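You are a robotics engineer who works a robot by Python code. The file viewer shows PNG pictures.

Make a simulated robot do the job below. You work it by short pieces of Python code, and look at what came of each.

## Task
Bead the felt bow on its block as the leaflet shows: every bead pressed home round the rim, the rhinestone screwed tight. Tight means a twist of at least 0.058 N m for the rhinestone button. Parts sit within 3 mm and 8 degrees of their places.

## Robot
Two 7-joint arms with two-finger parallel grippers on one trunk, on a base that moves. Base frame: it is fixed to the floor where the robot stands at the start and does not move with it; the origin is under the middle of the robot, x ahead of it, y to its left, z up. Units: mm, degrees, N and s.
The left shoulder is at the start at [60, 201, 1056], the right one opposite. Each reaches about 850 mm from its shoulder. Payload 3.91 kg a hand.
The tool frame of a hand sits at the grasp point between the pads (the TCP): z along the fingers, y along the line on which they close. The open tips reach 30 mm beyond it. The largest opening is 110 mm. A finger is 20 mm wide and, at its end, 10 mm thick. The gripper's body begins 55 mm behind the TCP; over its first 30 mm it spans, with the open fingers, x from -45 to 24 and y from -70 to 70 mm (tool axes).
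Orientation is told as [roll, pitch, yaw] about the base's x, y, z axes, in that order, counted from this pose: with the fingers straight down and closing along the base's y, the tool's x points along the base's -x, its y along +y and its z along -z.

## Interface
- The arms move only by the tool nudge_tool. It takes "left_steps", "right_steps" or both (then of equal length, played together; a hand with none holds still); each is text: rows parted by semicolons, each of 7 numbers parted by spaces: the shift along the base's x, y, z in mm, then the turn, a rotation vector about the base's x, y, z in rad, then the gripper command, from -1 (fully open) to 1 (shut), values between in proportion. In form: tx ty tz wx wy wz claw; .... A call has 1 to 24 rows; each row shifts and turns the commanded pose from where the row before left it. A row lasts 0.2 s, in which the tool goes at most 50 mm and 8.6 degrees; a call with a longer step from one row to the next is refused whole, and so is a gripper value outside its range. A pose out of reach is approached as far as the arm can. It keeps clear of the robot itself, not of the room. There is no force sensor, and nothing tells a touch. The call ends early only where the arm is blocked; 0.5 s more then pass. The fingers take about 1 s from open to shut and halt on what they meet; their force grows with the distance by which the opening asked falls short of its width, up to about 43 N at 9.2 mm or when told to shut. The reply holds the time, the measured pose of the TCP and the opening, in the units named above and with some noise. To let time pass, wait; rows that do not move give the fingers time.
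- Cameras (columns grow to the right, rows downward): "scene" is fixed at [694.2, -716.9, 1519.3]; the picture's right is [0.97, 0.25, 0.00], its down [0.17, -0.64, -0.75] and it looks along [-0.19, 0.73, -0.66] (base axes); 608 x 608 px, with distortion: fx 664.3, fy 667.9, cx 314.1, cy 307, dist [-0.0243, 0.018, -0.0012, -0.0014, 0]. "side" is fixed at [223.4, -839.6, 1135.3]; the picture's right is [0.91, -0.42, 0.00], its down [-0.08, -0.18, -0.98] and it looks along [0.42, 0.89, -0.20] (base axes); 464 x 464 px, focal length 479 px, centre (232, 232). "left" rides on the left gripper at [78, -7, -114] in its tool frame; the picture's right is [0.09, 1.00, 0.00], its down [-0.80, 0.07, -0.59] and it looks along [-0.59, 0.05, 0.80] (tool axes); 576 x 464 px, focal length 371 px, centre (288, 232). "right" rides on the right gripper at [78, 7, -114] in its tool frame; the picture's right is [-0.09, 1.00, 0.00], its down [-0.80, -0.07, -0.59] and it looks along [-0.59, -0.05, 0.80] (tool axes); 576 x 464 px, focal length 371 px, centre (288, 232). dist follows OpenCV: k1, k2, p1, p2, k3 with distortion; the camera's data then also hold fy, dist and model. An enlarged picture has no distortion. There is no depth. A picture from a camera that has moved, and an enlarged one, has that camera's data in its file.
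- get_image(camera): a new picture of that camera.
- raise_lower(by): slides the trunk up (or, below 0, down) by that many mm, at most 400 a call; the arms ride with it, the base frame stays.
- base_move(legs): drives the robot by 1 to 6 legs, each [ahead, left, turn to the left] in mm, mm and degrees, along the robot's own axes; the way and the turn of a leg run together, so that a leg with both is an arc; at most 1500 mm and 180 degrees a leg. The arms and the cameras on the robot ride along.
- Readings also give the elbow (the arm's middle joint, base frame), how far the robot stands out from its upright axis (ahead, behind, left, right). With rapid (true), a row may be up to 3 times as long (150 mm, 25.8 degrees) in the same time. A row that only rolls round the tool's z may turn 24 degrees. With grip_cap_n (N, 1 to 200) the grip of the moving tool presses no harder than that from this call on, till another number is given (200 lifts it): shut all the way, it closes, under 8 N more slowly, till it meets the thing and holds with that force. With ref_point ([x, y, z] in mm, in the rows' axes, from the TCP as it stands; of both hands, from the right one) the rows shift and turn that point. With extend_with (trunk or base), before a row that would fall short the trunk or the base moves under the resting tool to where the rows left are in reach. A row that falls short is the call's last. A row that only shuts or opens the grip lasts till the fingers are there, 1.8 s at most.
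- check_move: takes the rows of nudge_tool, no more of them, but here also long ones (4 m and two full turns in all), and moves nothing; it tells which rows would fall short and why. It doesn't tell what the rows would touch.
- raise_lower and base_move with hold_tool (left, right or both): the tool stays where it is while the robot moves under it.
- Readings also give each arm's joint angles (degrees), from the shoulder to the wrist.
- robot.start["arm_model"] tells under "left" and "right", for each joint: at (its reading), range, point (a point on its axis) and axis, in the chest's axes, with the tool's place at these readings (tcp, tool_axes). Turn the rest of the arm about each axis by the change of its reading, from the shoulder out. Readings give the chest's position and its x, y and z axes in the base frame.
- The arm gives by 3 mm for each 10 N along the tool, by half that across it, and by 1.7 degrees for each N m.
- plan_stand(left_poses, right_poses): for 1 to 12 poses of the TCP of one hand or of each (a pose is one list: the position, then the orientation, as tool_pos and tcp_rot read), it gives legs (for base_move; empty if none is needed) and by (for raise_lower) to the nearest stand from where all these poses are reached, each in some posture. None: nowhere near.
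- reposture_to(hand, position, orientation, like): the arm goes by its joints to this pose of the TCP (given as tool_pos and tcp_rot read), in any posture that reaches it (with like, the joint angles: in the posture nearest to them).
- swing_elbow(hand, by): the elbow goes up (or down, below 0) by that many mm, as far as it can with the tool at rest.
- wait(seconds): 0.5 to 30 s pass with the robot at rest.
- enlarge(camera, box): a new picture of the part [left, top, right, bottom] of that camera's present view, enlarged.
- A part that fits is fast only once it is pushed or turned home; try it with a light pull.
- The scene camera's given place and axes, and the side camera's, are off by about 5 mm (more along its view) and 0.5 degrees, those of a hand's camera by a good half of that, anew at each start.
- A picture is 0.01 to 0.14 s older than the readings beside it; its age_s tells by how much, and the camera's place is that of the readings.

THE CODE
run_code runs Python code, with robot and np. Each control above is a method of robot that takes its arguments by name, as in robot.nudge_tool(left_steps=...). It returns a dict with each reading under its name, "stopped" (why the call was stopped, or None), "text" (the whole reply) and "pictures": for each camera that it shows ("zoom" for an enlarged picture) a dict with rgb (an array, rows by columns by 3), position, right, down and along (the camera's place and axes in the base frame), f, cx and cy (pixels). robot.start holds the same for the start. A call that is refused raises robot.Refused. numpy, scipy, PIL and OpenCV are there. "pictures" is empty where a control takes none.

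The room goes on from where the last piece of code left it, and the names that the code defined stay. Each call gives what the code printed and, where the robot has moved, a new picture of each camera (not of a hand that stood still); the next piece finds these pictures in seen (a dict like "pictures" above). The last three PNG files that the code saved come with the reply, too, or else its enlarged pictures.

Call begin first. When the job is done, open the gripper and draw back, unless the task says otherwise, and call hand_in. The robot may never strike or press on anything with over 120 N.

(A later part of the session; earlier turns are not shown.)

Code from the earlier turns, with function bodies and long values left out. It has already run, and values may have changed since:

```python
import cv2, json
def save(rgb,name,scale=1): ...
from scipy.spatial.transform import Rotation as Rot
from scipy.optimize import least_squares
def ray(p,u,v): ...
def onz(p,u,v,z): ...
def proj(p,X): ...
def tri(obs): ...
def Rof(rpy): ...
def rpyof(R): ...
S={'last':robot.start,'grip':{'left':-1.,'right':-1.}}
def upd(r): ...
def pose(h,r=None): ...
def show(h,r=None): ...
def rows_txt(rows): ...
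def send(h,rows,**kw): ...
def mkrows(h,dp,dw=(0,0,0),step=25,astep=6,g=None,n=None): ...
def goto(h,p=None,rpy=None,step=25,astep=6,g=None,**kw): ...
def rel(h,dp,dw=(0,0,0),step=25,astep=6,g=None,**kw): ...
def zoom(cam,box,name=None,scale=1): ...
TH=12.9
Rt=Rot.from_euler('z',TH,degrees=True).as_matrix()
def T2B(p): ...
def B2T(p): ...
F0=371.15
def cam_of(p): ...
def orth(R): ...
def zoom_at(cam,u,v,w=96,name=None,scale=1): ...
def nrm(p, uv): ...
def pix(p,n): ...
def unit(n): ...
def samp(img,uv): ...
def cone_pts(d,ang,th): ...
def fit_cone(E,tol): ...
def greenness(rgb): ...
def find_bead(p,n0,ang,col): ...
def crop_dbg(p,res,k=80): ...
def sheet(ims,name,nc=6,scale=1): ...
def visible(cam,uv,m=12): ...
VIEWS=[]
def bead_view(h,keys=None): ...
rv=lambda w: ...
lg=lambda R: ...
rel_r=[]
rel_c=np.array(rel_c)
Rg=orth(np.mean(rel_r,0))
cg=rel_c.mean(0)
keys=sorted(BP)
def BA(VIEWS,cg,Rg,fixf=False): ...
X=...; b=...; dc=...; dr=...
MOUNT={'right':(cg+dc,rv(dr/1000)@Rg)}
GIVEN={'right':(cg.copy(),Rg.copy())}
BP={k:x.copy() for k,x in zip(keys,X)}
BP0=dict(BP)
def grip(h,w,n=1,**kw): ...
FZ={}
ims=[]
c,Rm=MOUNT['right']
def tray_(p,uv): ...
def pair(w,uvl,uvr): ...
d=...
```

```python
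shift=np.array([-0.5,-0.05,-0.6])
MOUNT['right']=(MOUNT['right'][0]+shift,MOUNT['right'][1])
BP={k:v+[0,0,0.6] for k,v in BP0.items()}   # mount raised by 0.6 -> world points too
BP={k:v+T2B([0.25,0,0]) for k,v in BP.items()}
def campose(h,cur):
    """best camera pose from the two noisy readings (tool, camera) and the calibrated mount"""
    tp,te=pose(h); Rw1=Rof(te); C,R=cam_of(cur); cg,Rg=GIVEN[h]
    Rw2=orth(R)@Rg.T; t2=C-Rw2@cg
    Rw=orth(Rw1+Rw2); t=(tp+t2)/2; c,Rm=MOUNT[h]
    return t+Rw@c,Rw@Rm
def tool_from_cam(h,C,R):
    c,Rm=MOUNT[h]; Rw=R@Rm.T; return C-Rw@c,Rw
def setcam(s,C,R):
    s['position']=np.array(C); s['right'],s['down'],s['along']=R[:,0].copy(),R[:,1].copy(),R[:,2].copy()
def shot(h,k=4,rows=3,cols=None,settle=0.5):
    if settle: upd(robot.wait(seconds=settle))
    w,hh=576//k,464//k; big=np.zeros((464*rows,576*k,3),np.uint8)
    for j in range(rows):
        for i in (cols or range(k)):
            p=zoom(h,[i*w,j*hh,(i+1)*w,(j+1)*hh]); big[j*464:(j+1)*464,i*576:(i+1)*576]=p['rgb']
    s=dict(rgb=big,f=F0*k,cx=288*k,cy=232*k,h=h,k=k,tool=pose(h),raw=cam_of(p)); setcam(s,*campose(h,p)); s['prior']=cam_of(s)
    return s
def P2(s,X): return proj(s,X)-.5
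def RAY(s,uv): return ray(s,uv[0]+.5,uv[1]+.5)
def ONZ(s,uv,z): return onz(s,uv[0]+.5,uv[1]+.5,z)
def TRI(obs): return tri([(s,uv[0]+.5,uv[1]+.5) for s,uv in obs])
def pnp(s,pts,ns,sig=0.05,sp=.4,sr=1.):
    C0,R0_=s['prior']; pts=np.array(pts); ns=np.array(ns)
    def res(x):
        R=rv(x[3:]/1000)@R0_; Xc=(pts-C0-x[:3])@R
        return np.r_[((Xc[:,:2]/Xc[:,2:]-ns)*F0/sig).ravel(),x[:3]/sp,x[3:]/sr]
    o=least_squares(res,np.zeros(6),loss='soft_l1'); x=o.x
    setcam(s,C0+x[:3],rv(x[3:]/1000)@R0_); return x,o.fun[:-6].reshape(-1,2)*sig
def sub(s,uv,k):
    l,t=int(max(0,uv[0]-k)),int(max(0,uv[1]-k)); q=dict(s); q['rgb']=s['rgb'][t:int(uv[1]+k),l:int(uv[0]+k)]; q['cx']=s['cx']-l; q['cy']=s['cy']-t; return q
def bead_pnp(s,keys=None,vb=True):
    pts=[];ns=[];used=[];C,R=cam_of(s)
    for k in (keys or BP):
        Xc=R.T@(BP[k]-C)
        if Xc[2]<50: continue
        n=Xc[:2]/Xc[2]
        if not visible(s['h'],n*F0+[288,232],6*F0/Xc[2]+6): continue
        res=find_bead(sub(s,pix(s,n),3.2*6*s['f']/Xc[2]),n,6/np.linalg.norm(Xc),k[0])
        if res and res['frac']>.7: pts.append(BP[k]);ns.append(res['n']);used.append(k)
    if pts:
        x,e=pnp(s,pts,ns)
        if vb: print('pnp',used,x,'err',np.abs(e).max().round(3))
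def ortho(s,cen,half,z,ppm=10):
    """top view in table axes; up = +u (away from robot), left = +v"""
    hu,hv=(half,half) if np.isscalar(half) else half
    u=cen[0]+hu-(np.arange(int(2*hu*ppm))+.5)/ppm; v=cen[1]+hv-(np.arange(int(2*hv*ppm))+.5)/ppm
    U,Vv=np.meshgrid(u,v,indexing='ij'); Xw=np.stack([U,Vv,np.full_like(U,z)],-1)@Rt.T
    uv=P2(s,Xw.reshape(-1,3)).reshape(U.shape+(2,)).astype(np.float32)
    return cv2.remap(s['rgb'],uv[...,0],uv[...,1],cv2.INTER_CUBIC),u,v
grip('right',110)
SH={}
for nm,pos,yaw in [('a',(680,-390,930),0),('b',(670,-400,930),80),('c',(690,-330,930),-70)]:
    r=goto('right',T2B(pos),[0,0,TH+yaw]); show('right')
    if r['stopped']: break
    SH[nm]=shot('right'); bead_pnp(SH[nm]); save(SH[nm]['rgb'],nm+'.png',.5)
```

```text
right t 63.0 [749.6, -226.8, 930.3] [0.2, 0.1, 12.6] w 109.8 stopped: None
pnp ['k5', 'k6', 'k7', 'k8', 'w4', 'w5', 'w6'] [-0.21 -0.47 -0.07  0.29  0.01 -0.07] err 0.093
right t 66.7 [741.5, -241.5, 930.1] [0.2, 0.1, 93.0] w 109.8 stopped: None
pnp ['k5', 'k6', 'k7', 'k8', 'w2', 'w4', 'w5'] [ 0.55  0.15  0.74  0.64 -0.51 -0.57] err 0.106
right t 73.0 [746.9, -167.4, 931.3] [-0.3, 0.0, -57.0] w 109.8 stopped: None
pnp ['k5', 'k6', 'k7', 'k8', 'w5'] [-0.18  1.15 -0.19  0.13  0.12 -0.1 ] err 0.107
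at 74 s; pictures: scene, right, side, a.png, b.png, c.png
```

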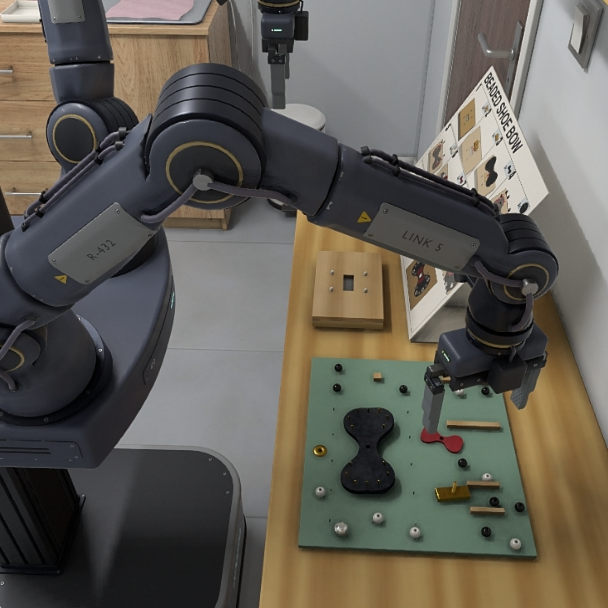

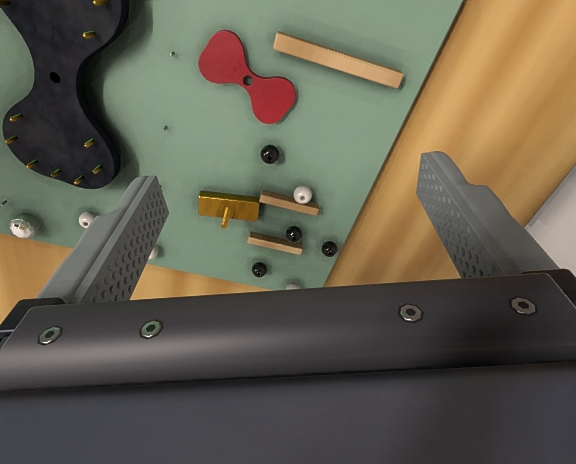

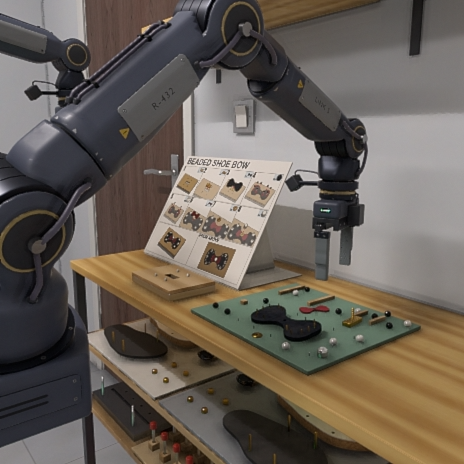

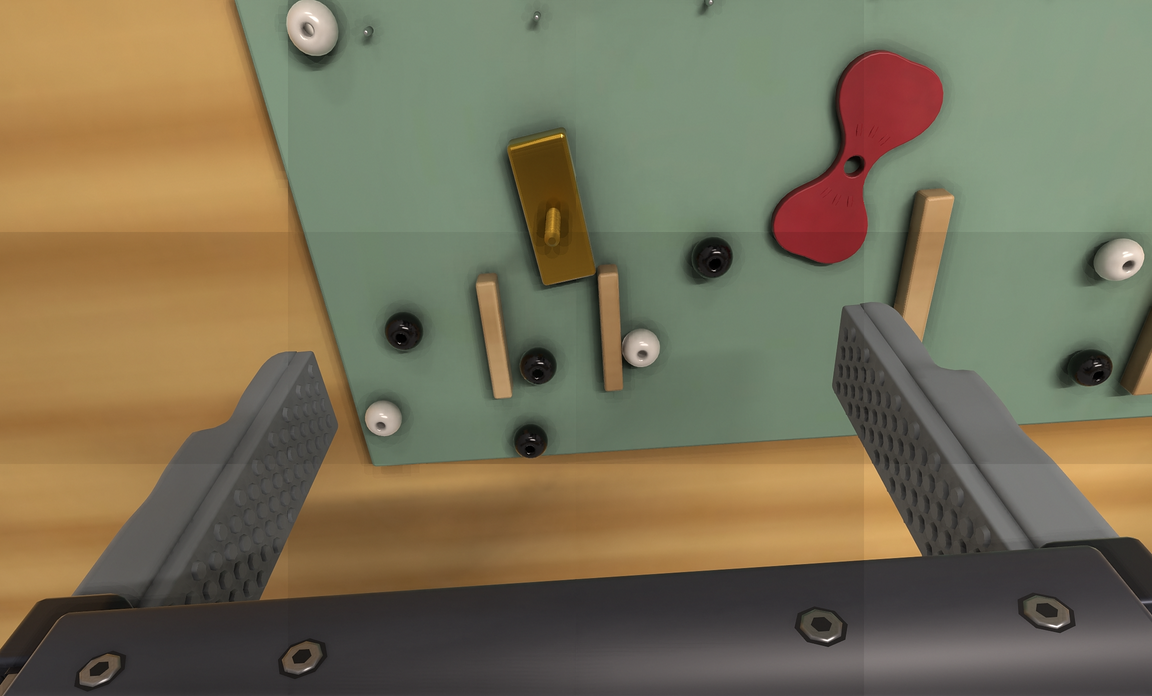

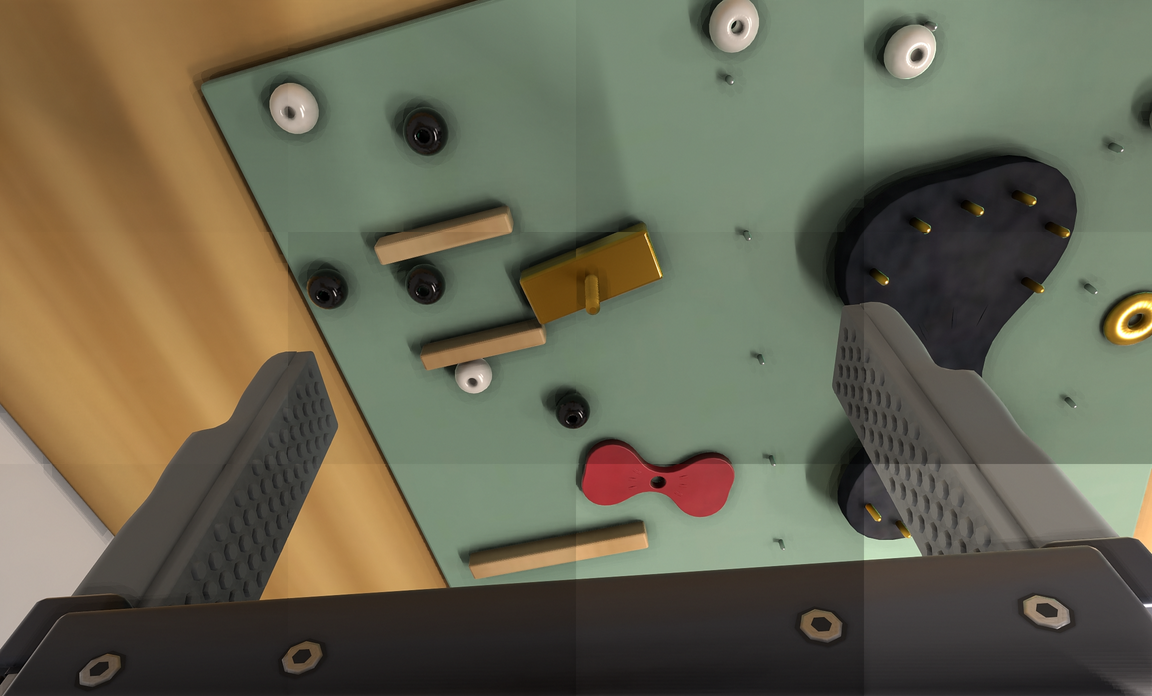

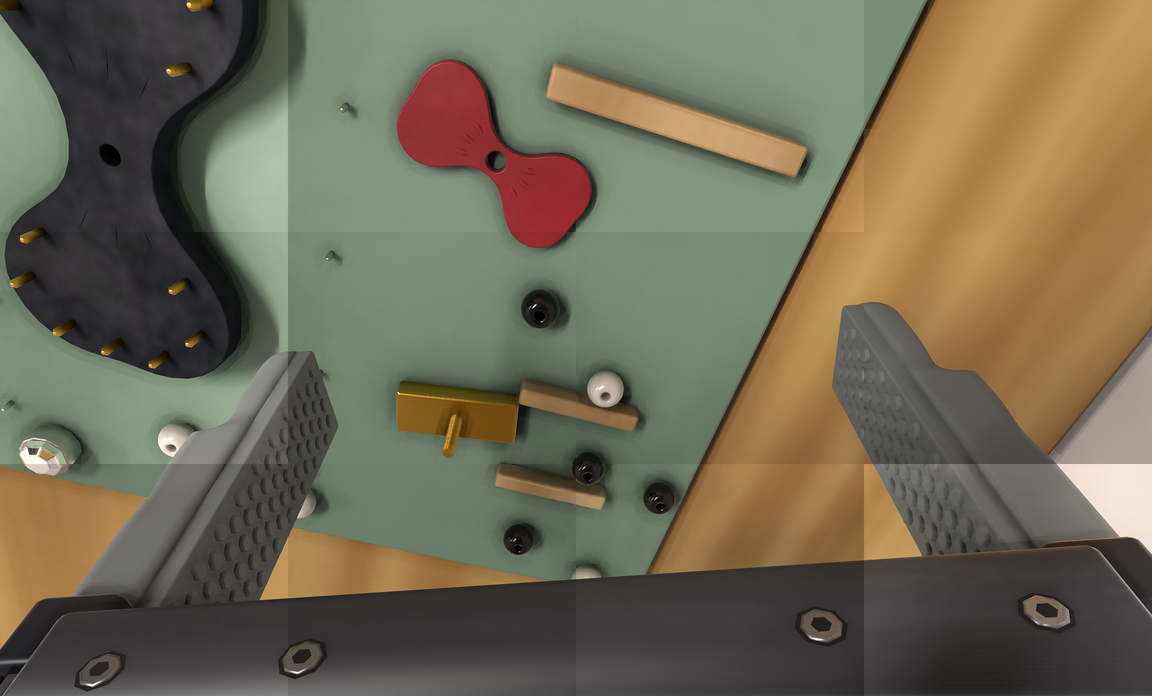

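```python
A_,B_,C_=SH['a'],SH['b'],SH['c']
def t3(nm,*uvs,ss=None):
    ss=ss or (A_,B_,C_)
    X,e=TRI([(s,np.array(uv)*2.+.5) for s,uv in zip(ss,uvs) if uv is not None]); print(nm,B2T(X),e); return X
t3('stud tip',(552,243),(592,311),(449,453))
t3('clip c1',(508,152),(647,228),(397,429))
t3('clip c2',(566,137),(663,277),(398,391))
t3('clip c3',(596,277),(540,324),(518,403))
t3('clip c4',(542,286),(521,279),(515,444))
t3('red hole',(853,166),(658,483),(496,161))
t3('tray corner',(374,465),(202,88),None)
t3('bar1 a',(477,282),(512,212),(496,484))
t3('bar1 b',(512,398),(381,265),(606,496))
t3('bar2 a',(618,272),(546,342),(521,387))
t3('bar2 b',(605,391),(420,353),(636,431))
t3('bar3 a',(954,196),(648,547),(553,68))
t3('tray pin',(535,21),(747,236),None)
t3('tray pin',(709,7),(761,360),(330,258))
t3('bowpin',None,(885,280),(191,341))
def gridded(im,u,v,step=10,col=(255,255,0)):
    im=np.ascontiguousarray(im); ppm=1/abs(u[1]-u[0])
    for U in np.arange(np.ceil(u.min()/step)*step,u.max(),step):
        y=int(round((u[0]-U)*ppm)); cv2.line(im,(0,y),(8,y),col,1); cv2.putText(im,'%d'%U,(9,y+4),0,.35,col,1)
        for Vv in np.arange(np.ceil(v.min()/step)*step,v.max(),step):
            x=int(round((v[0]-Vv)*ppm)); cv2.drawMarker(im,(x,y),col,cv2.MARKER_CROSS,4,1)
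    for Vv in np.arange(np.ceil(v.min()/step)*step,v.max(),step):
        x=int(round((v[0]-Vv)*ppm)); cv2.putText(im,'%d'%Vv,(x-14,10),0,.35,col,1)
    return im
sheet([gridded(*ortho(s,(680,-395),(40,25),835,9)) for s in (A_,B_,C_)],'a.png',3)
```

```text
stud tip [ 666.5  -393.02  855.46] [0.44, 0.26, 0.25]
clip c1 [ 647.7  -403.35  834.65] [1.05, 0.85, 0.33]
clip c2 [ 646.04 -387.9   834.76] [0.62, 0.66, 0.04]
clip c3 [ 685.17 -383.01  834.18] [0.71, 0.36, 0.43]
clip c4 [ 686.66 -398.91  834.67] [0.28, 0.8, 0.61]
red hole [ 662.81 -310.44  831.26] [0.35, 0.27, 0.17]
tray corner [ 751.52 -468.53  826.97] [0.05, 0.05]
bar1 a [ 683.51 -417.99  834.19] [0.33, 1.21, 0.89]
bar1 b [ 724.11 -413.63  834.04] [0.37, 0.14, 0.25]
bar2 a [ 684.8  -376.63  834.08] [0.29, 0.15, 0.34]
bar2 b [ 725.17 -383.47  833.65] [0.07, 0.78, 0.72]
bar3 a [ 672.43 -283.74  835.18] [0.12, 0.07, 0.07]
tray pin [ 619.86 -392.49  831.78] [0.3, 0.3]
tray pin [ 620.99 -350.07  830.68] [0.62, 0.51, 0.18]
bowpin [ 587.31 -377.22  848.83] [0.38, 0.38]
at 74 s; pictures: a.png
```

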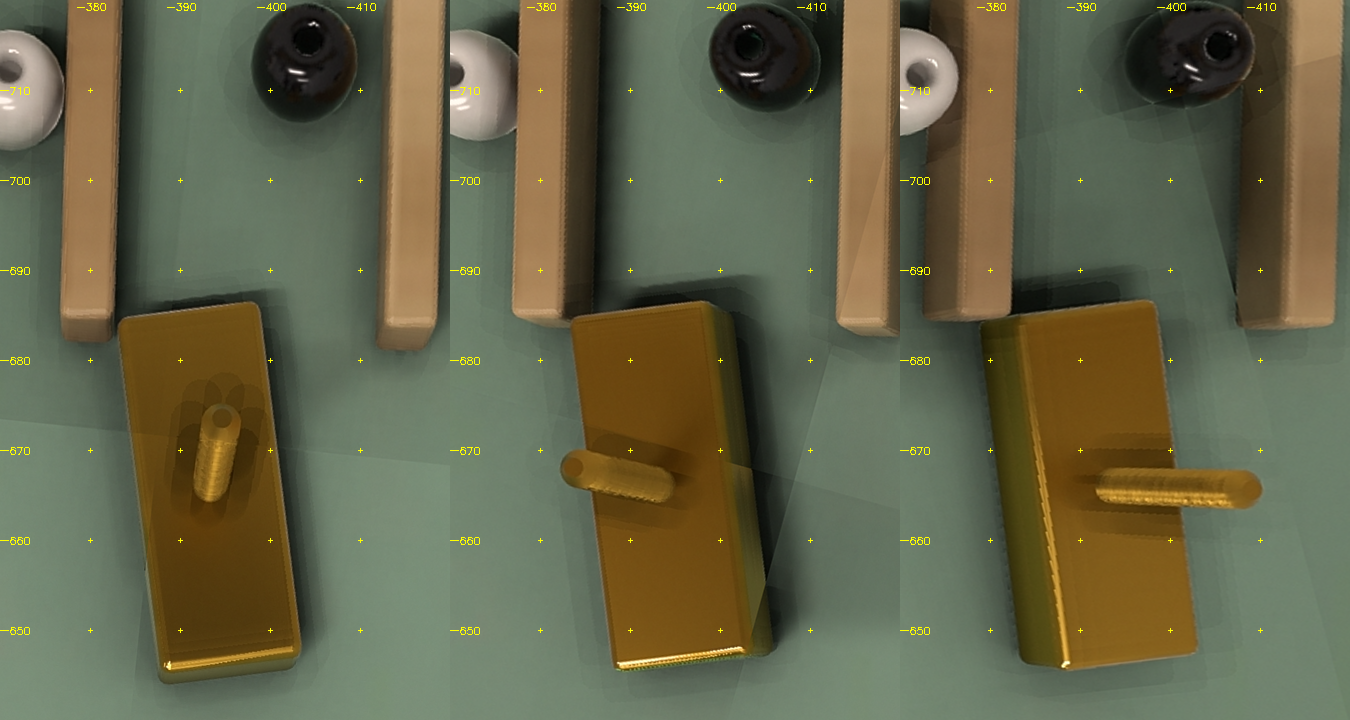

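```python
r=goto('right',T2B([600,-300,1000]),[0,0,TH]); show('right')
r=goto('right',T2B([545,0,1000]),[0,0,TH]); show('right')
for nm,pos,yaw in [('d',(560,0,920),0),('e',(549,10,920),80),('f',(549,-10,920),-70)]:
    r=goto('right',T2B(pos),[0,0,TH+yaw]); show('right')
    if r['stopped']: break
    SH[nm]=shot('right'); save(SH[nm]['rgb'],nm+'.png',.5)
```

```text
right t 76.3 [651.5, -156.6, 999.1] [-0.1, -0.3, 12.9] w 109.8 stopped: None
right t 80.0 [530.0, 121.1, 999.5] [-0.1, -0.3, 12.6] w 109.8 stopped: None
right t 81.3 [547.3, 124.4, 920.8] [0.2, 0.5, 13.2] w 109.8 stopped: None
right t 84.9 [532.9, 132.8, 920.6] [0.1, -0.2, 92.7] w 109.8 stopped: None
right t 91.4 [539.3, 111.8, 922.2] [-0.2, 0.0, -57.2] w 109.8 stopped: None
at 92 s; pictures: scene, right, side, d.png, e.png, f.png
```

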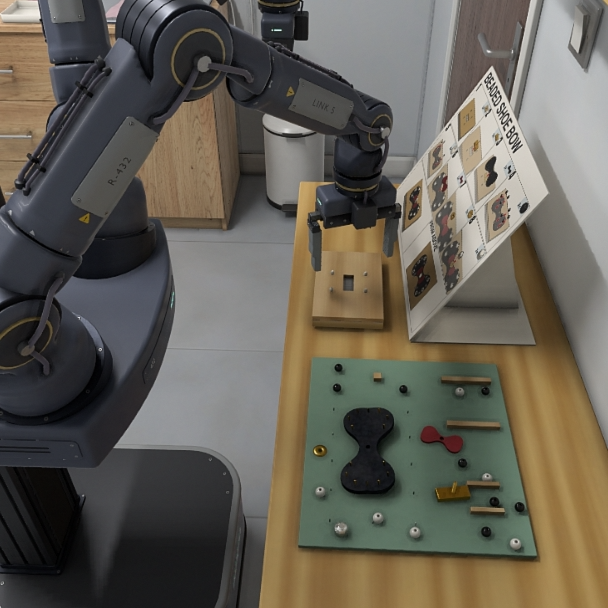

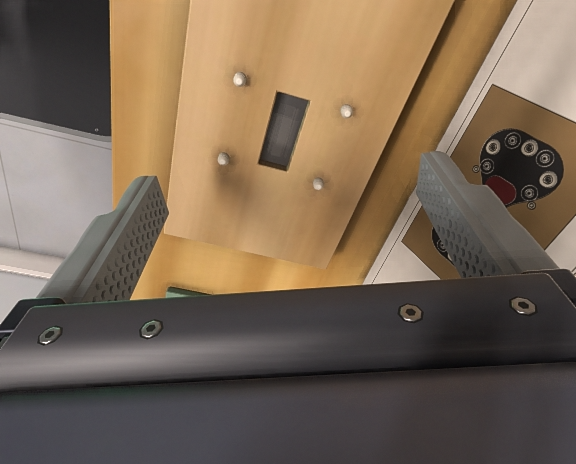

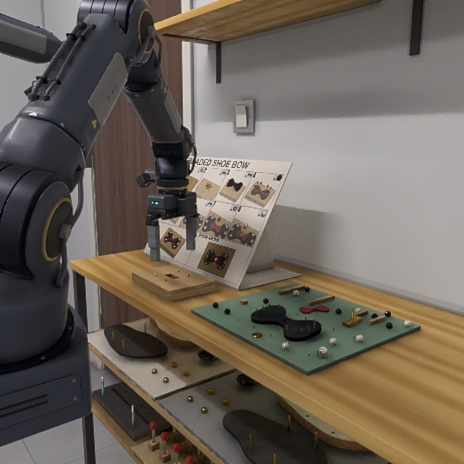

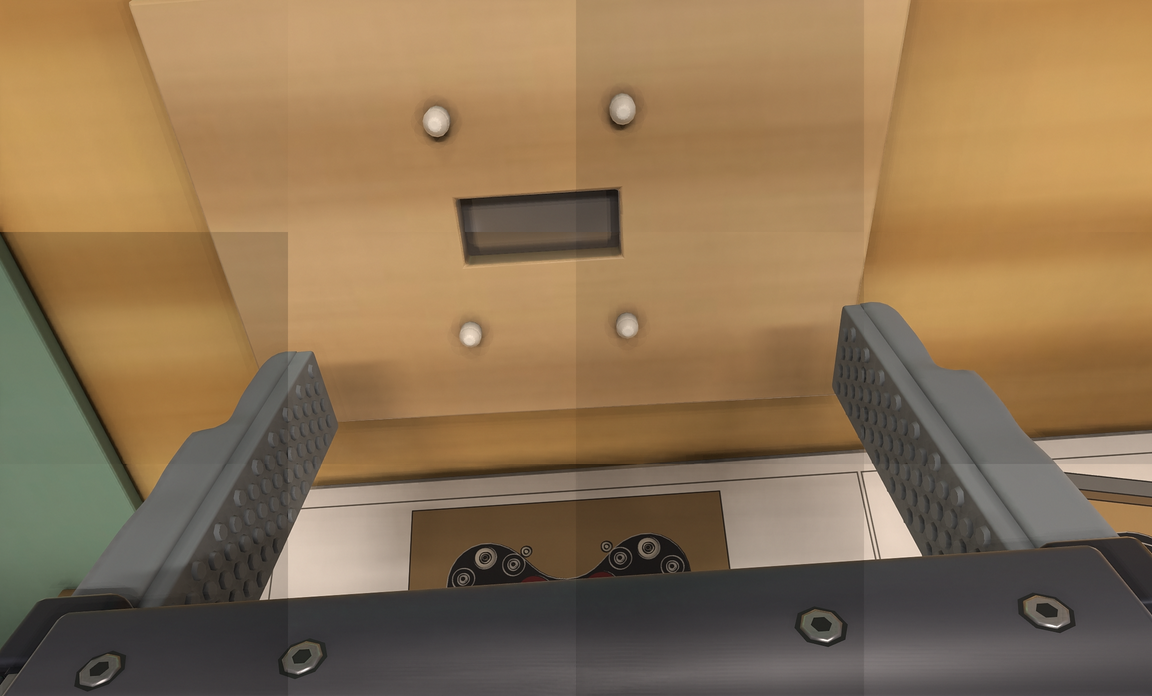

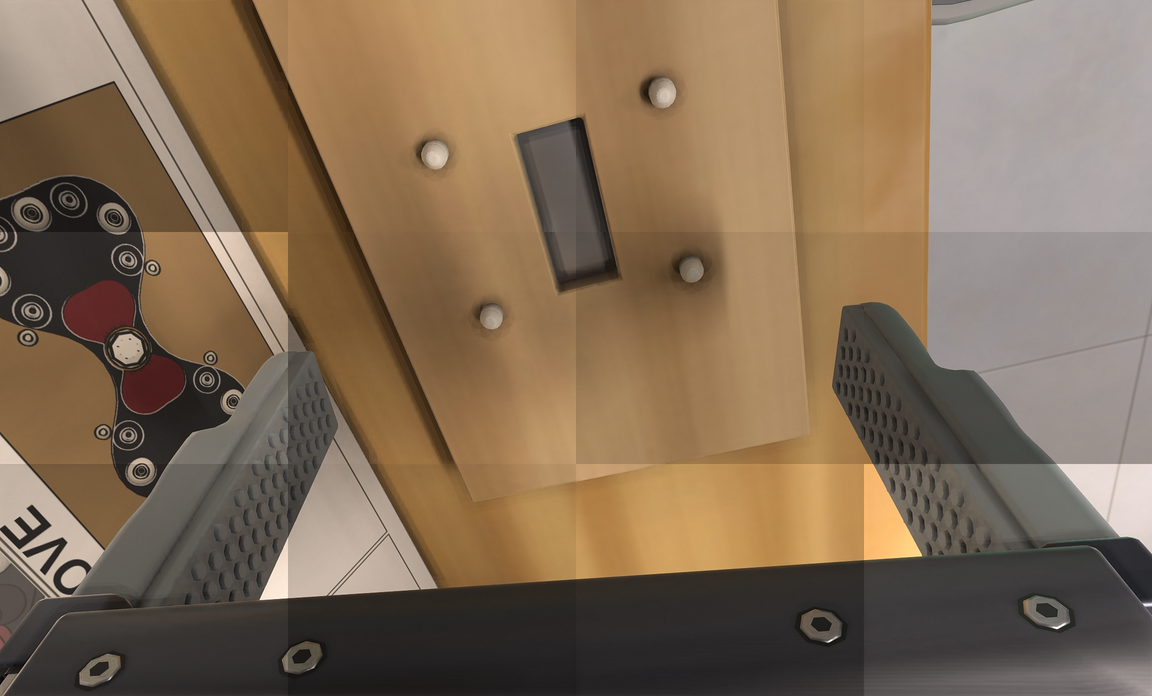

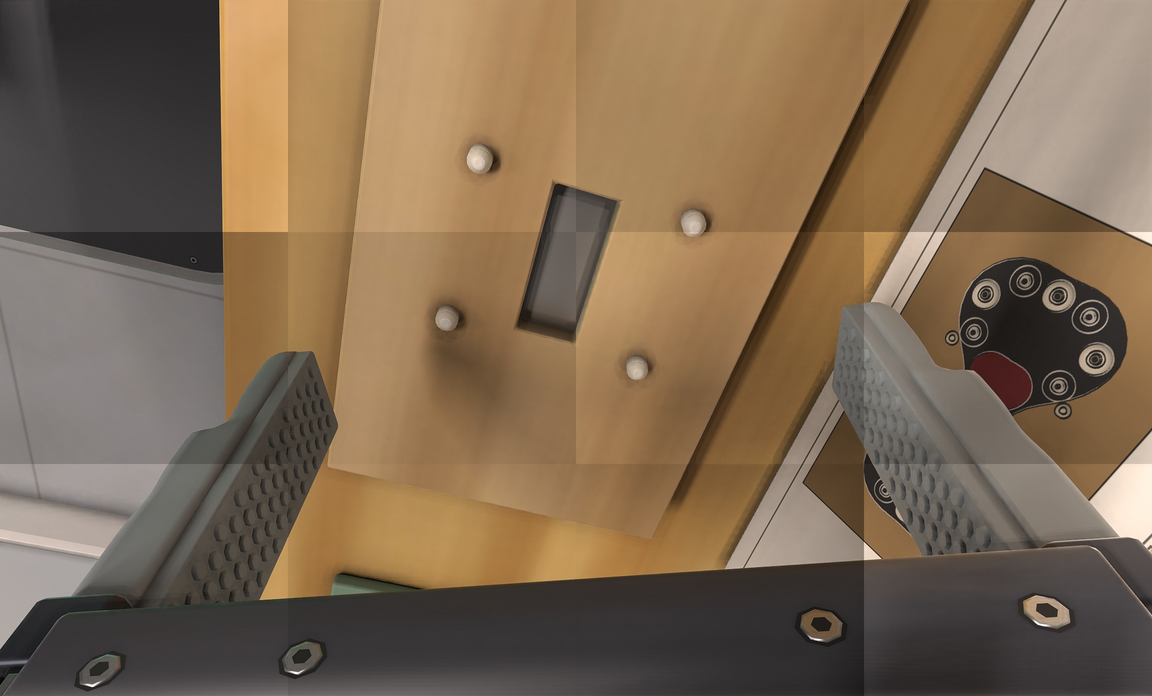

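```python
ss=(SH['d'],SH['e'],SH['f'])
pk=[t3('pocket --',(455,198),(585,114),(514,328),ss=ss),
t3('pocket -+',(622,186),(623,279),(553,180),ss=ss),
t3('pocket ++',(623,255),(558,295),(621,200),ss=ss),
t3('pocket +-',(465,265),(513,134),(575,343),ss=ss)]
pg=[t3('peg --',(434,126),(665,95),(444,323),ss=ss),
t3('peg -+',(623,114),(694,273),(477,162),ss=ss),
t3('peg ++',(628,330),(489,320),(695,227),ss=ss),
t3('peg +-',(469,340),(432,158),(638,373),ss=ss)]
print(B2T(np.mean(pk,0)),B2T(np.mean(pg,0)))
zt=np.mean(pk,0)[2]; cb=B2T(np.mean(pk,0))
sheet([gridded(*ortho(s,cb,(36,30),zt,8)) for s in ss],'a.png',3)
```

```text
pocket -- [535.44 -28.35 842.67] [0.4, 0.67, 0.59]
pocket -+ [536.4   13.58 843.22] [0.29, 0.61, 0.74]
pocket ++ [554.15  13.08 843.17] [0.26, 0.31, 0.56]
pocket +- [553.12 -28.83 842.26] [0.19, 0.55, 0.59]
peg -- [516.91 -28.64 849.23] [0.35, 0.69, 0.35]
peg -+ [518.26  14.53 849.3 ] [0.43, 0.78, 0.36]
peg ++ [573.33  12.92 848.1 ] [0.39, 0.21, 0.49]
peg +- [572.06 -30.34 848.41] [0.19, 0.24, 0.41]
[544.78  -7.63 842.83] [545.14  -7.88 848.76]
at 92 s; pictures: a.png
```

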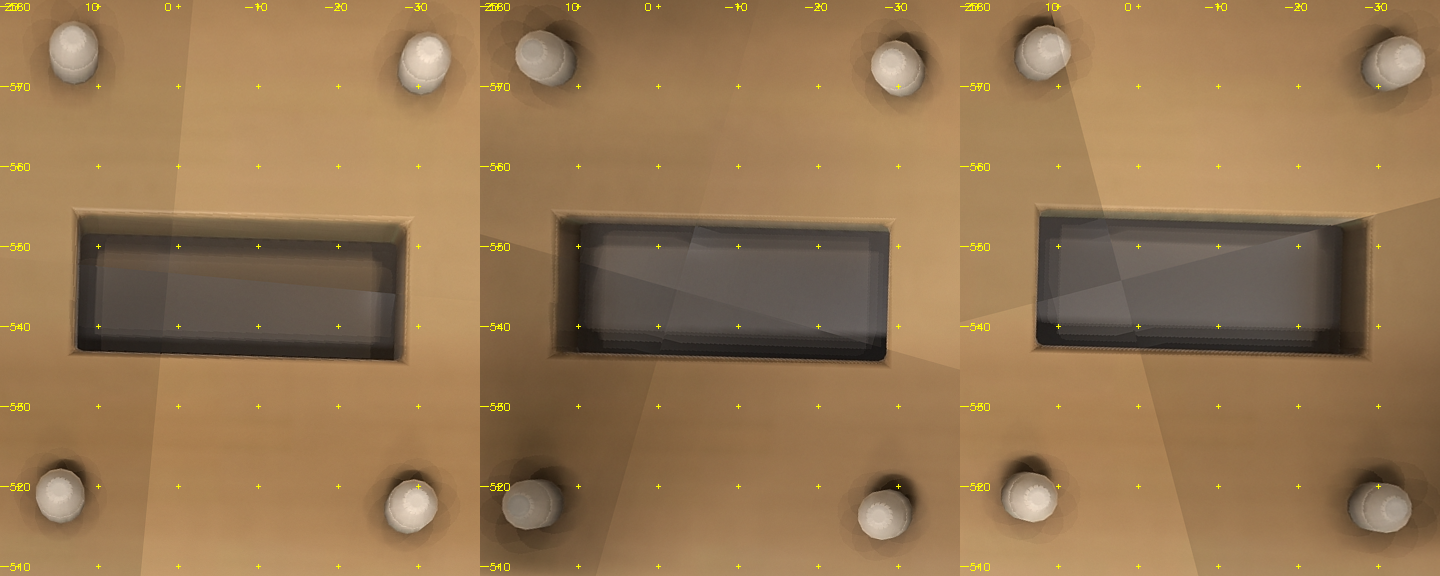

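```python
def loc_beads(h,maxn=7,settle=.5,vb=False,skip=()):
    if settle: upd(robot.wait(seconds=settle))
    cur=robot.get_image(camera=h)['pictures'][h]; s=dict(f=F0,cx=288,cy=232,h=h,rgb=cur['rgb'],tool=pose(h)); setcam(s,*campose(h,cur)); s['prior']=cam_of(s)
    C,R=s['prior']; cand=[]
    for k,X in BP.items():
        Xc=R.T@(X-C)
        if Xc[2]<50 or k in skip: continue
        uv=Xc[:2]/Xc[2]*F0+[288,232]; m=6*F0/Xc[2]+6
        if m<uv[0]<576-m and m<uv[1]<275-m and not hidden(h,X,C,R,7): cand.append((np.linalg.norm(Xc),k,Xc,uv))
    pts=[];ns=[];used=[]
    for _,k,Xc,uv in sorted(cand,key=lambda c:c[0])[:maxn]:
        res=find_bead(zoom_at(h,*uv),Xc[:2]/Xc[2],6/np.linalg.norm(Xc),k[0])
        if res and res['frac']>.7: pts.append(BP[k]);ns.append(res['n']);used.append(k)
    if pts:
        x,e=pnp(s,pts,ns)
        if vb: print('  pnp',used,x,'err',np.abs(e).max().round(3))
    s['used']=used; s['t'],s['Rw']=tool_from_cam(h,*cam_of(s)); return s
def hidden(h,X,C,R,m=0):
    """is the sight line to X blocked by a finger (with margin m mm)?"""
    t,Rw=tool_from_cam(h,C,R); a=Rw.T@(C-t); b=Rw.T@(X-t); w=S['last'][h+'_width']/2
    q=a+(b-a)*np.linspace(.3,1,140)[:,None]; ay=np.abs(q[:,1])
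    th=np.where(q[:,2]>3,10.5,14)
    return bool(np.any((np.abs(q[:,0])<10.5+m)&(ay>w-m)&(ay<w+th+m)&(q[:,2]<30+m)&(q[:,2]>-60)))
def rep(s): print('  tool T',B2T(s['t']),'rpy',rpyof(Rt.T@s['Rw']))
def RofT(yaw,roll=0,pitch=0): return Rt@Rof([roll,pitch,yaw])
def gotoT(h,p,yaw=None,**kw):
    r=goto(h,T2B(p),None if yaw is None else [0,0,TH+yaw],**kw)
    if r['stopped']: raise RuntimeError('stopped: '+str(r['stopped']))
    return r
gotoT('right',(545,-10,990),-83.2); gotoT('right',(620,-300,990),-83.2)
gotoT('right',(666.4,-393.2,915),-83.2); grip('right',24,2)
s=loc_beads('right',vb=True); rep(s); show('right')
for d in [(0,0,0),(.3,0,0),(.3,0,0),(0,.5,0),(0,-.5,0),(-1,0,0),(0,0,-3),(0,0,0)]:
    t0=s['t']; rel('right',T2B(d)); s=loc_beads('right'); print(d,B2T(s['t']-t0),B2T(s['t']),rpyof(Rt.T@s['Rw']),B2T(pose('right')[0]))
```

```text
pnp ['k5', 'w5', 'k6', 'k7', 'w2'] [ 0.04  0.39 -0.06  0.47  0.   -0.27] err 0.064
  tool T [ 664.56 -393.6   914.87] rpy [ -0.22   0.11 -83.15]
right t 99.7 [735.6, -234.6, 915.6] [-0.2, 0.1, -70.2] w 23.4 stopped: None
(0, 0, 0) [-0.01  0.03 -0.02] [ 664.55 -393.57  914.85] [ -0.22   0.11 -83.15] [ 664.68 -392.8   915.5 ]
(0.3, 0, 0) [ 0.94 -0.82 -0.74] [ 665.49 -394.38  914.11] [ -0.21   0.11 -83.15] [ 665.53 -394.95  914.1 ]
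(0.3, 0, 0) [0.41 0.19 0.54] [ 665.9  -394.19  914.65] [ -0.21   0.1  -83.14] [ 665.88 -394.72  914.6 ]
(0, 0.5, 0) [-0.  0. -0.] [ 665.9  -394.19  914.65] [ -0.21   0.11 -83.14] [ 665.88 -394.72  914.6 ]
(0, -0.5, 0) [-0.01 -0.02 -0.01] [ 665.89 -394.21  914.63] [ -0.21   0.11 -83.15] [ 665.86 -394.82  914.6 ]
(-1, 0, 0) [-1.06  0.37 -0.41] [ 664.83 -393.83  914.23] [ -0.21   0.08 -83.15] [ 665.75 -393.97  913.9 ]
(0, 0, -3) [-0.12  0.21 -2.86] [ 664.71 -393.62  911.36] [ -0.24   0.05 -83.16] [ 664.59 -393.19  910.7 ]
(0, 0, 0) [0.03 0.01 0.04] [ 664.74 -393.61  911.4 ] [ -0.23   0.05 -83.15] [ 664.69 -393.22  910.7 ]
at 107 s; pictures: scene, right, side, 351_zoom.png, 352_zoom.png, 353_zoom.png
```

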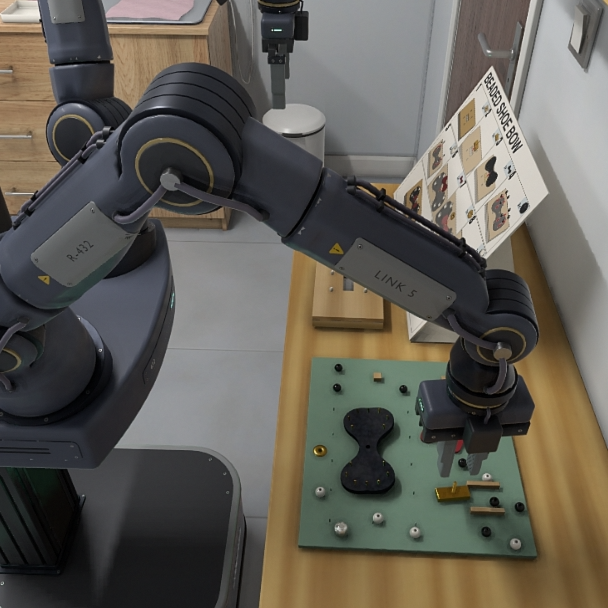

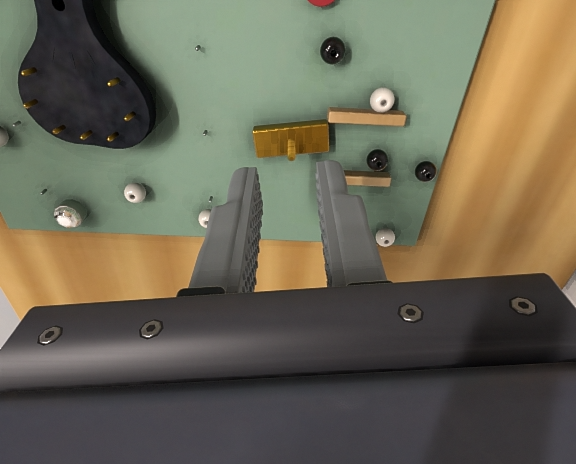

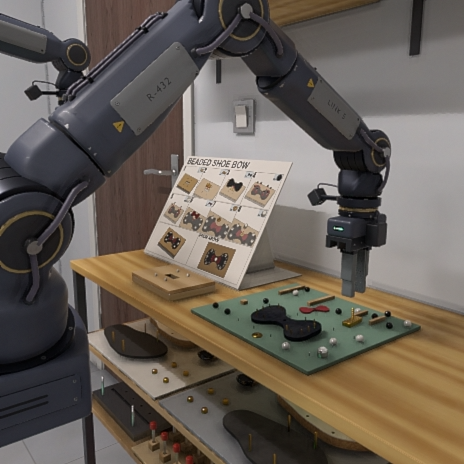

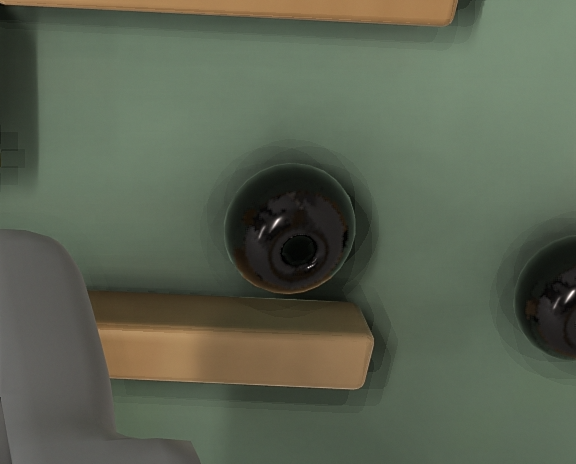

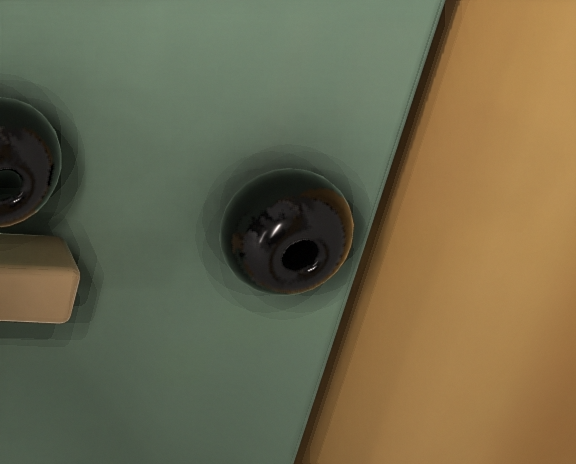

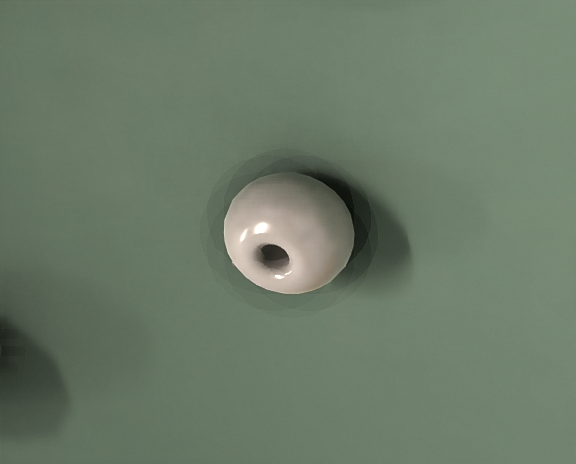

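```python
def test(seq):
    global s
    for rows in seq:
        t0=s['t']; rr=[list(T2B(d))+[0,0,0,S['grip']['right']] for d in rows]; r=send('right',rr); s=loc_beads('right',maxn=5)
        print(np.sum(rows,0),'->',B2T(s['t']-t0),B2T(s['t']),rpyof(Rt.T@s['Rw']),B2T(pose('right')[0]-s['t']),S['last']['right_joint angles'],S['last']['chest position'][2])
test([[(0,.5,0)]]*6+[[(0,-.5,0)]]*6+[[(.5,0,0)]]*4+[[(-.5,0,0)]]*4)
save(s['rgb'],'a.png',.25)
```

```text
[0.  0.5 0. ] -> [-0.01 -0.02 -0.01] [ 664.73 -393.63  911.39] [ -0.23   0.05 -83.16] [-0.04  0.41 -0.69] [-7.1, 47.6, -20.3, 73.6, -5.8, 58.6, 79.7] 1055.7
[0.  0.5 0. ] -> [-0.11  1.09  0.35] [ 664.62 -392.54  911.75] [ -0.21   0.12 -83.15] [ 0.22  0.01 -0.45] [-7.3, 47.5, -20.3, 73.6, -5.8, 58.6, 79.8] 1055.7
[0.  0.5 0. ] -> [ 0.   -0.   -0.03] [ 664.63 -392.54  911.72] [ -0.22   0.12 -83.15] [ 0.22  0.01 -0.42] [-7.3, 47.5, -20.3, 73.6, -5.8, 58.6, 79.8] 1055.7
[0.  0.5 0. ] -> [0.95 1.27 0.22] [ 665.57 -391.28  911.94] [ -0.24   0.1  -83.15] [0.72 1.49 0.76] [-7.4, 47.7, -20.3, 73.4, -5.8, 58.8, 79.9] 1055.7
[0.  0.5 0. ] -> [-0.13  0.17 -0.74] [ 665.44 -391.1   911.19] [ -0.22   0.12 -83.15] [ 0.68  0.12 -0.19] [-7.4, 47.7, -20.3, 73.4, -5.8, 58.7, 79.9] 1055.7
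[0.  0.5 0. ] -> [ 0.02 -0.01  0.06] [ 665.47 -391.12  911.26] [ -0.22   0.12 -83.15] [ 0.66  0.14 -0.26] [-7.4, 47.7, -20.3, 73.4, -5.8, 58.7, 79.9] 1055.7
[ 0.  -0.5  0. ] -> [-0.01 -0.01 -0.01] [ 665.46 -391.13  911.25] [ -0.22   0.12 -83.15] [ 0.64  0.05 -0.25] [-7.4, 47.7, -20.3, 73.4, -5.8, 58.7, 79.9] 1055.7
[ 0.  -0.5  0. ] -> [ 0.01 -0.   -0.  ] [ 665.47 -391.13  911.25] [ -0.22   0.12 -83.15] [ 0.63  0.05 -0.25] [-7.4, 47.7, -20.3, 73.4, -5.8, 58.7, 79.9] 1055.7
[ 0.  -0.5  0. ] -> [-0.04 -0.84  0.31] [ 665.43 -391.96  911.56] [ -0.2    0.09 -83.15] [ 0.41 -0.28  0.14] [-7.3, 47.7, -20.3, 73.4, -5.8, 58.7, 79.8] 1055.7
[ 0.  -0.5  0. ] -> [-0.19 -0.69 -0.44] [ 665.24 -392.66  911.12] [ -0.2    0.11 -83.14] [-0.91  0.55 -0.02] [-7.2, 47.7, -20.3, 73.4, -5.8, 58.7, 79.8] 1055.7
[ 0.  -0.5  0. ] -> [ 0.02 -0.87  0.32] [ 665.27 -393.53  911.44] [ -0.21   0.09 -83.15] [ 0.12 -0.26  0.36] [-7.2, 47.6, -20.3, 73.4, -5.8, 58.7, 79.7] 1055.7
[ 0.  -0.5  0. ] -> [-0.03  0.05 -0.05] [ 665.24 -393.48  911.38] [ -0.22   0.09 -83.15] [ 0.07 -0.19  0.42] [-7.2, 47.6, -20.3, 73.4, -5.8, 58.7, 79.7] 1055.7
[0.5 0.  0. ] -> [-0.   -0.01  0.01] [ 665.24 -393.48  911.39] [ -0.22   0.09 -83.15] [ 0.07 -0.18  0.41] [-7.2, 47.6, -20.3, 73.4, -5.8, 58.7, 79.7] 1055.7
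[0.5 0.  0. ] -> [0.95 0.21 0.26] [ 666.19 -393.28  911.65] [ -0.22   0.12 -83.15] [ 0.98 -0.3   0.55] [-7.1, 47.8, -20.3, 73.1, -5.8, 58.9, 79.7] 1055.7
[0.5 0.  0. ] -> [-0.01 -0.04  0.03] [ 666.18 -393.32  911.68] [ -0.22   0.12 -83.15] [ 0.99 -0.26  0.62] [-7.1, 47.8, -20.3, 73.1, -5.8, 58.9, 79.7] 1055.7
[0.5 0.  0. ] -> [ 0.94 -0.81  0.24] [ 667.13 -394.13  911.92] [ -0.2    0.13 -83.14] [ 0.2   0.31 -0.82] [-7.0, 47.9, -20.3, 72.8, -5.8, 59.0, 79.6] 1055.7
[-0.5  0.   0. ] -> [-0.   -0.    0.04] [ 667.12 -394.14  911.96] [ -0.2    0.13 -83.14] [ 0.2   0.32 -0.86] [-7.0, 47.9, -20.3, 72.8, -5.8, 59.0, 79.6] 1055.7
[-0.5  0.   0. ] -> [-1.29  0.35 -0.48] [ 665.83 -393.78  911.48] [ -0.2    0.12 -83.15] [0.62 1.08 0.22] [-7.1, 47.7, -20.3, 73.2, -5.8, 58.8, 79.6] 1055.7
[-0.5  0.   0. ] -> [ 0.01 -0.04 -0.04] [ 665.83 -393.82  911.44] [ -0.21   0.12 -83.15] [0.6  1.02 0.16] [-7.1, 47.7, -20.3, 73.2, -5.8, 58.8, 79.6] 1055.7
[-0.5  0.   0. ] -> [-1.03  0.13  0.29] [ 664.8  -393.69  911.73] [ -0.22   0.12 -83.15] [0.74 0.59 0.17] [-7.2, 47.5, -20.4, 73.5, -5.8, 58.7, 79.6] 1055.7
at 124 s; pictures: scene, side, a.png
```

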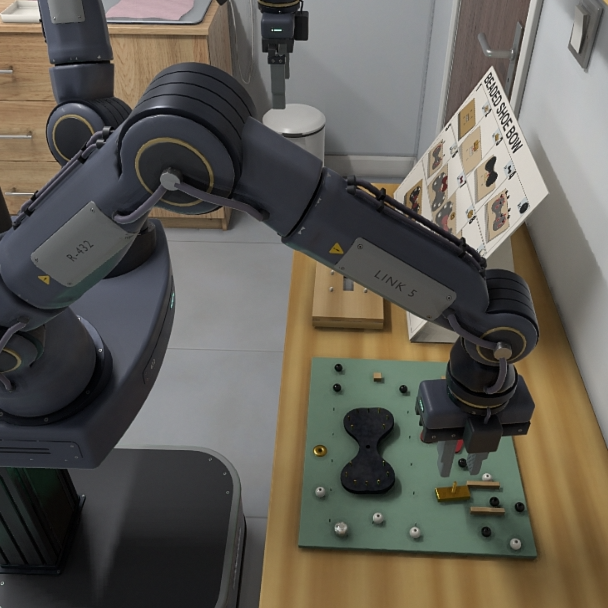

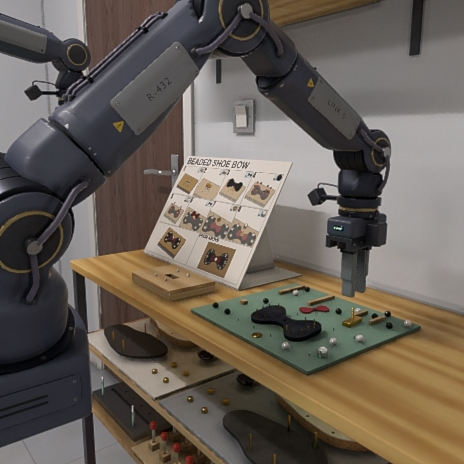

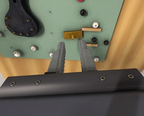

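```python
K={}
def kinit(h,t,Rw,var=.3): K[h]=dict(p=np.array(t,float),R=np.array(Rw),var=var,last=np.array(t,float))
def kupd(h,t,Rw,mv=.09,force=False):
    k=K[h]
    if np.linalg.norm(t-k['last'])<.12 and not force: return
    if np.linalg.norm(t-k['p'])>3: print('  (filter reset, off by',B2T(t-k['p']),')'); k['var']=25
    g=k['var']/(k['var']+mv); k['p']=k['p']+g*(t-k['p']); k['var']*=(1-g); k['last']=np.array(t)
    k['R']=rv(lg(Rw@k['R'].T)*max(g,.5))@k['R']
def mv(h,pT=None,R=None,d=None,step=25,astep=6,g=None,use_read=True,**kw):
    """move the commanded pose to pT (table axes) / by d (table axes)"""
    k=K[h]; dp=T2B(d) if d is not None else (np.zeros(3) if pT is None else T2B(pT)-k['p'])
    if R is not None and np.isscalar(R): R=RofT(R)
    dw=np.zeros(3) if R is None else lg(R@k['R'].T)
    r=send(h,mkrows(h,dp,dw,step,astep,g),**kw)
    k['p']=k['p']+dp; k['R']=rv(dw)@k['R']; k['var']+=(.004*np.linalg.norm(dp))**2+(.4*np.linalg.norm(dw))**2+.003
    if r['stopped']:
        tp,te=pose(h); kinit(h,tp,Rof(te),.5); raise RuntimeError('stopped: '+str(r['stopped']))
    if use_read and (np.linalg.norm(dp)>60 or np.linalg.norm(dw)>.3):
        tp,te=pose(h); kupd(h,tp,Rof(te),.6)
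    return r
def see(h,fn=None,**kw):
    s=(fn or loc_beads)(h,**kw); kupd(h,s['t'],s['Rw'],.09 if len(s['used'])>=2 else .25); return s
def yawT(R): return rpyof(Rt.T@R)[2]
kinit('right',s['t'],s['Rw'],.09)
X,e=TRI([(q,P2(q,T2B([*uv,835]))) for q,uv in zip((A_,B_,C_),[(673.6,-394.6),(668.2,-383.6),(665.6,-408.9)])]); print('stud tip',B2T(X),e)
STUD=np.array([666.45,-393.15])
mv('right',[*STUD,890],-83.2,step=10); s=see('right',vb=True); rep(s)
mv('right',[*STUD,869],-83.2,step=6); s=see('right',vb=True); rep(s)
zoom_at('right',288,175,120,'a.png',1.5);
```

```text
stud tip [ 666.13 -393.19  855.76] [0.1, 0.06, 0.09]
  pnp ['k5', 'w5', 'k7', 'w2'] [-1.01  0.8  -0.23  0.32  1.13 -0.46] err 0.057
  tool T [ 666.52 -393.01  889.69] rpy [  0.17   0.05 -83.14]
  pnp ['k5', 'w5', 'k7', 'w2'] [ 0.17 -0.3  -0.23 -0.13  1.53  0.11] err 0.108
  tool T [ 666.22 -393.    868.96] rpy [  0.14   0.   -83.15]
at 128 s; pictures: scene, right, side, a.png
```

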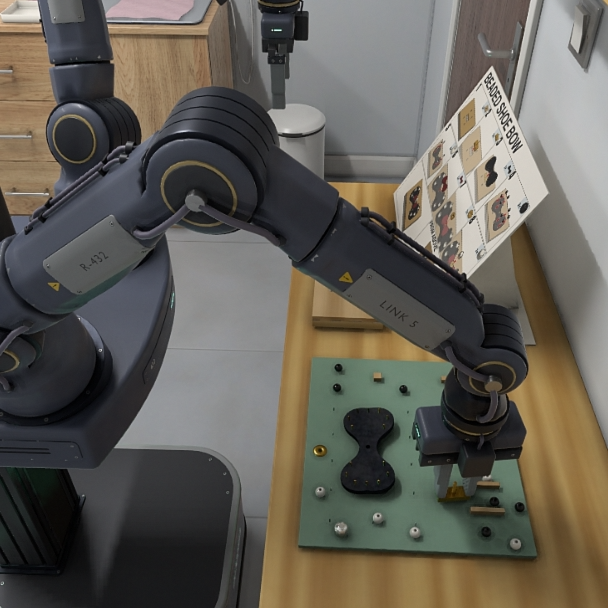

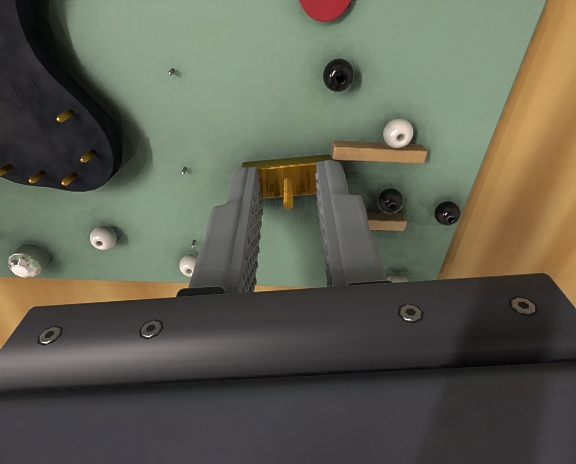

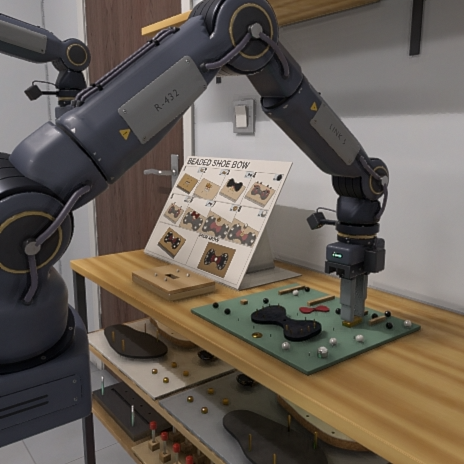

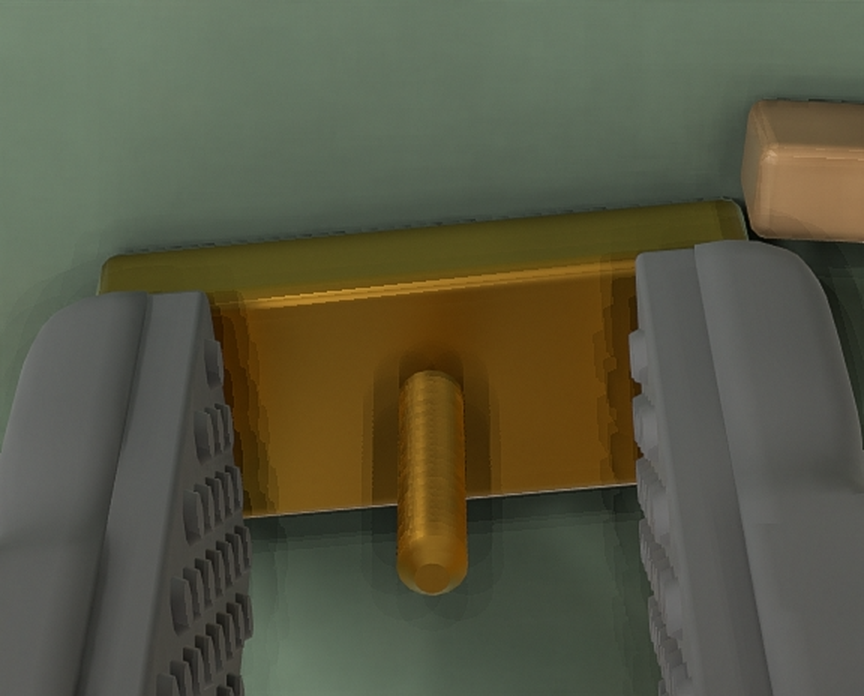

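```python
def draw_tool(p,h,lines,col=(255,0,255),im=None):
    c,Rm=MOUNT[h]; im=np.ascontiguousarray(p['rgb'].astype(np.uint8)).copy() if im is None else im
    for L in lines:
        Xc=(np.array(L,float)-c)@Rm; uv=pix(p,Xc[:,:2]/Xc[:,2:])
        cv2.polylines(im,[np.round(uv*16).astype(np.int32)],False,col,1,cv2.LINE_AA,4)
    return im
def box(cx,cy,z0,z1,hx,hy,a=0):
    ca,sa=np.cos(np.radians(a)),np.sin(np.radians(a))
    c=[(cx+ca*i*hx-sa*j*hy,cy+sa*i*hx+ca*j*hy) for i,j in[(1,1),(1,-1),(-1,-1),(-1,1),(1,1)]]
    return [[(*q,z0) for q in c],[(*q,z1) for q in c]]+[[(*q,z0),(*q,z1)] for q in c[:4]]
def circ(c,r,n=60): return [(c[0]+r*np.cos(t),c[1]+r*np.sin(t),c[2]) for t in np.linspace(0,2*np.pi,n)]
grip('right',8,2,grip_cap_n=30); r=grip('right',0,1); r=upd(robot.wait(seconds=1)); show('right')
s=see('right',vb=True); rep(s)
zg=s['t'][2]
p0=zoom_at('right',288,175,120)
mv('right',d=(0,0,8),step=3); mv('right',d=(0,0,42),step=12); upd(robot.wait(seconds=.5)); show('right')
p1=zoom_at('right',288,175,120)
L=box(0,0,zg-835,zg-827,8,20)+[circ((0,0,zg-855.8),.8)]
sheet([draw_tool(p0,'right',L),draw_tool(p1,'right',L)],'a.png',2,1.3)
```

```text
right t 131.3 [737.7, -233.1, 869.6] [0.3, -0.1, -70.3] w 2.3 stopped: None
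  pnp ['k5', 'w5', 'k6', 'k7', 'w2'] [ 0.29 -0.58 -1.   -0.01  0.54  0.47] err 0.139
  tool T [ 666.37 -393.33  868.75] rpy [  0.25  -0.09 -83.14]
right t 134.4 [737.1, -234.9, 918.1] [0.3, -0.1, -70.3] w 2.3 stopped: None
at 134 s; pictures: scene, right, side, a.png
```

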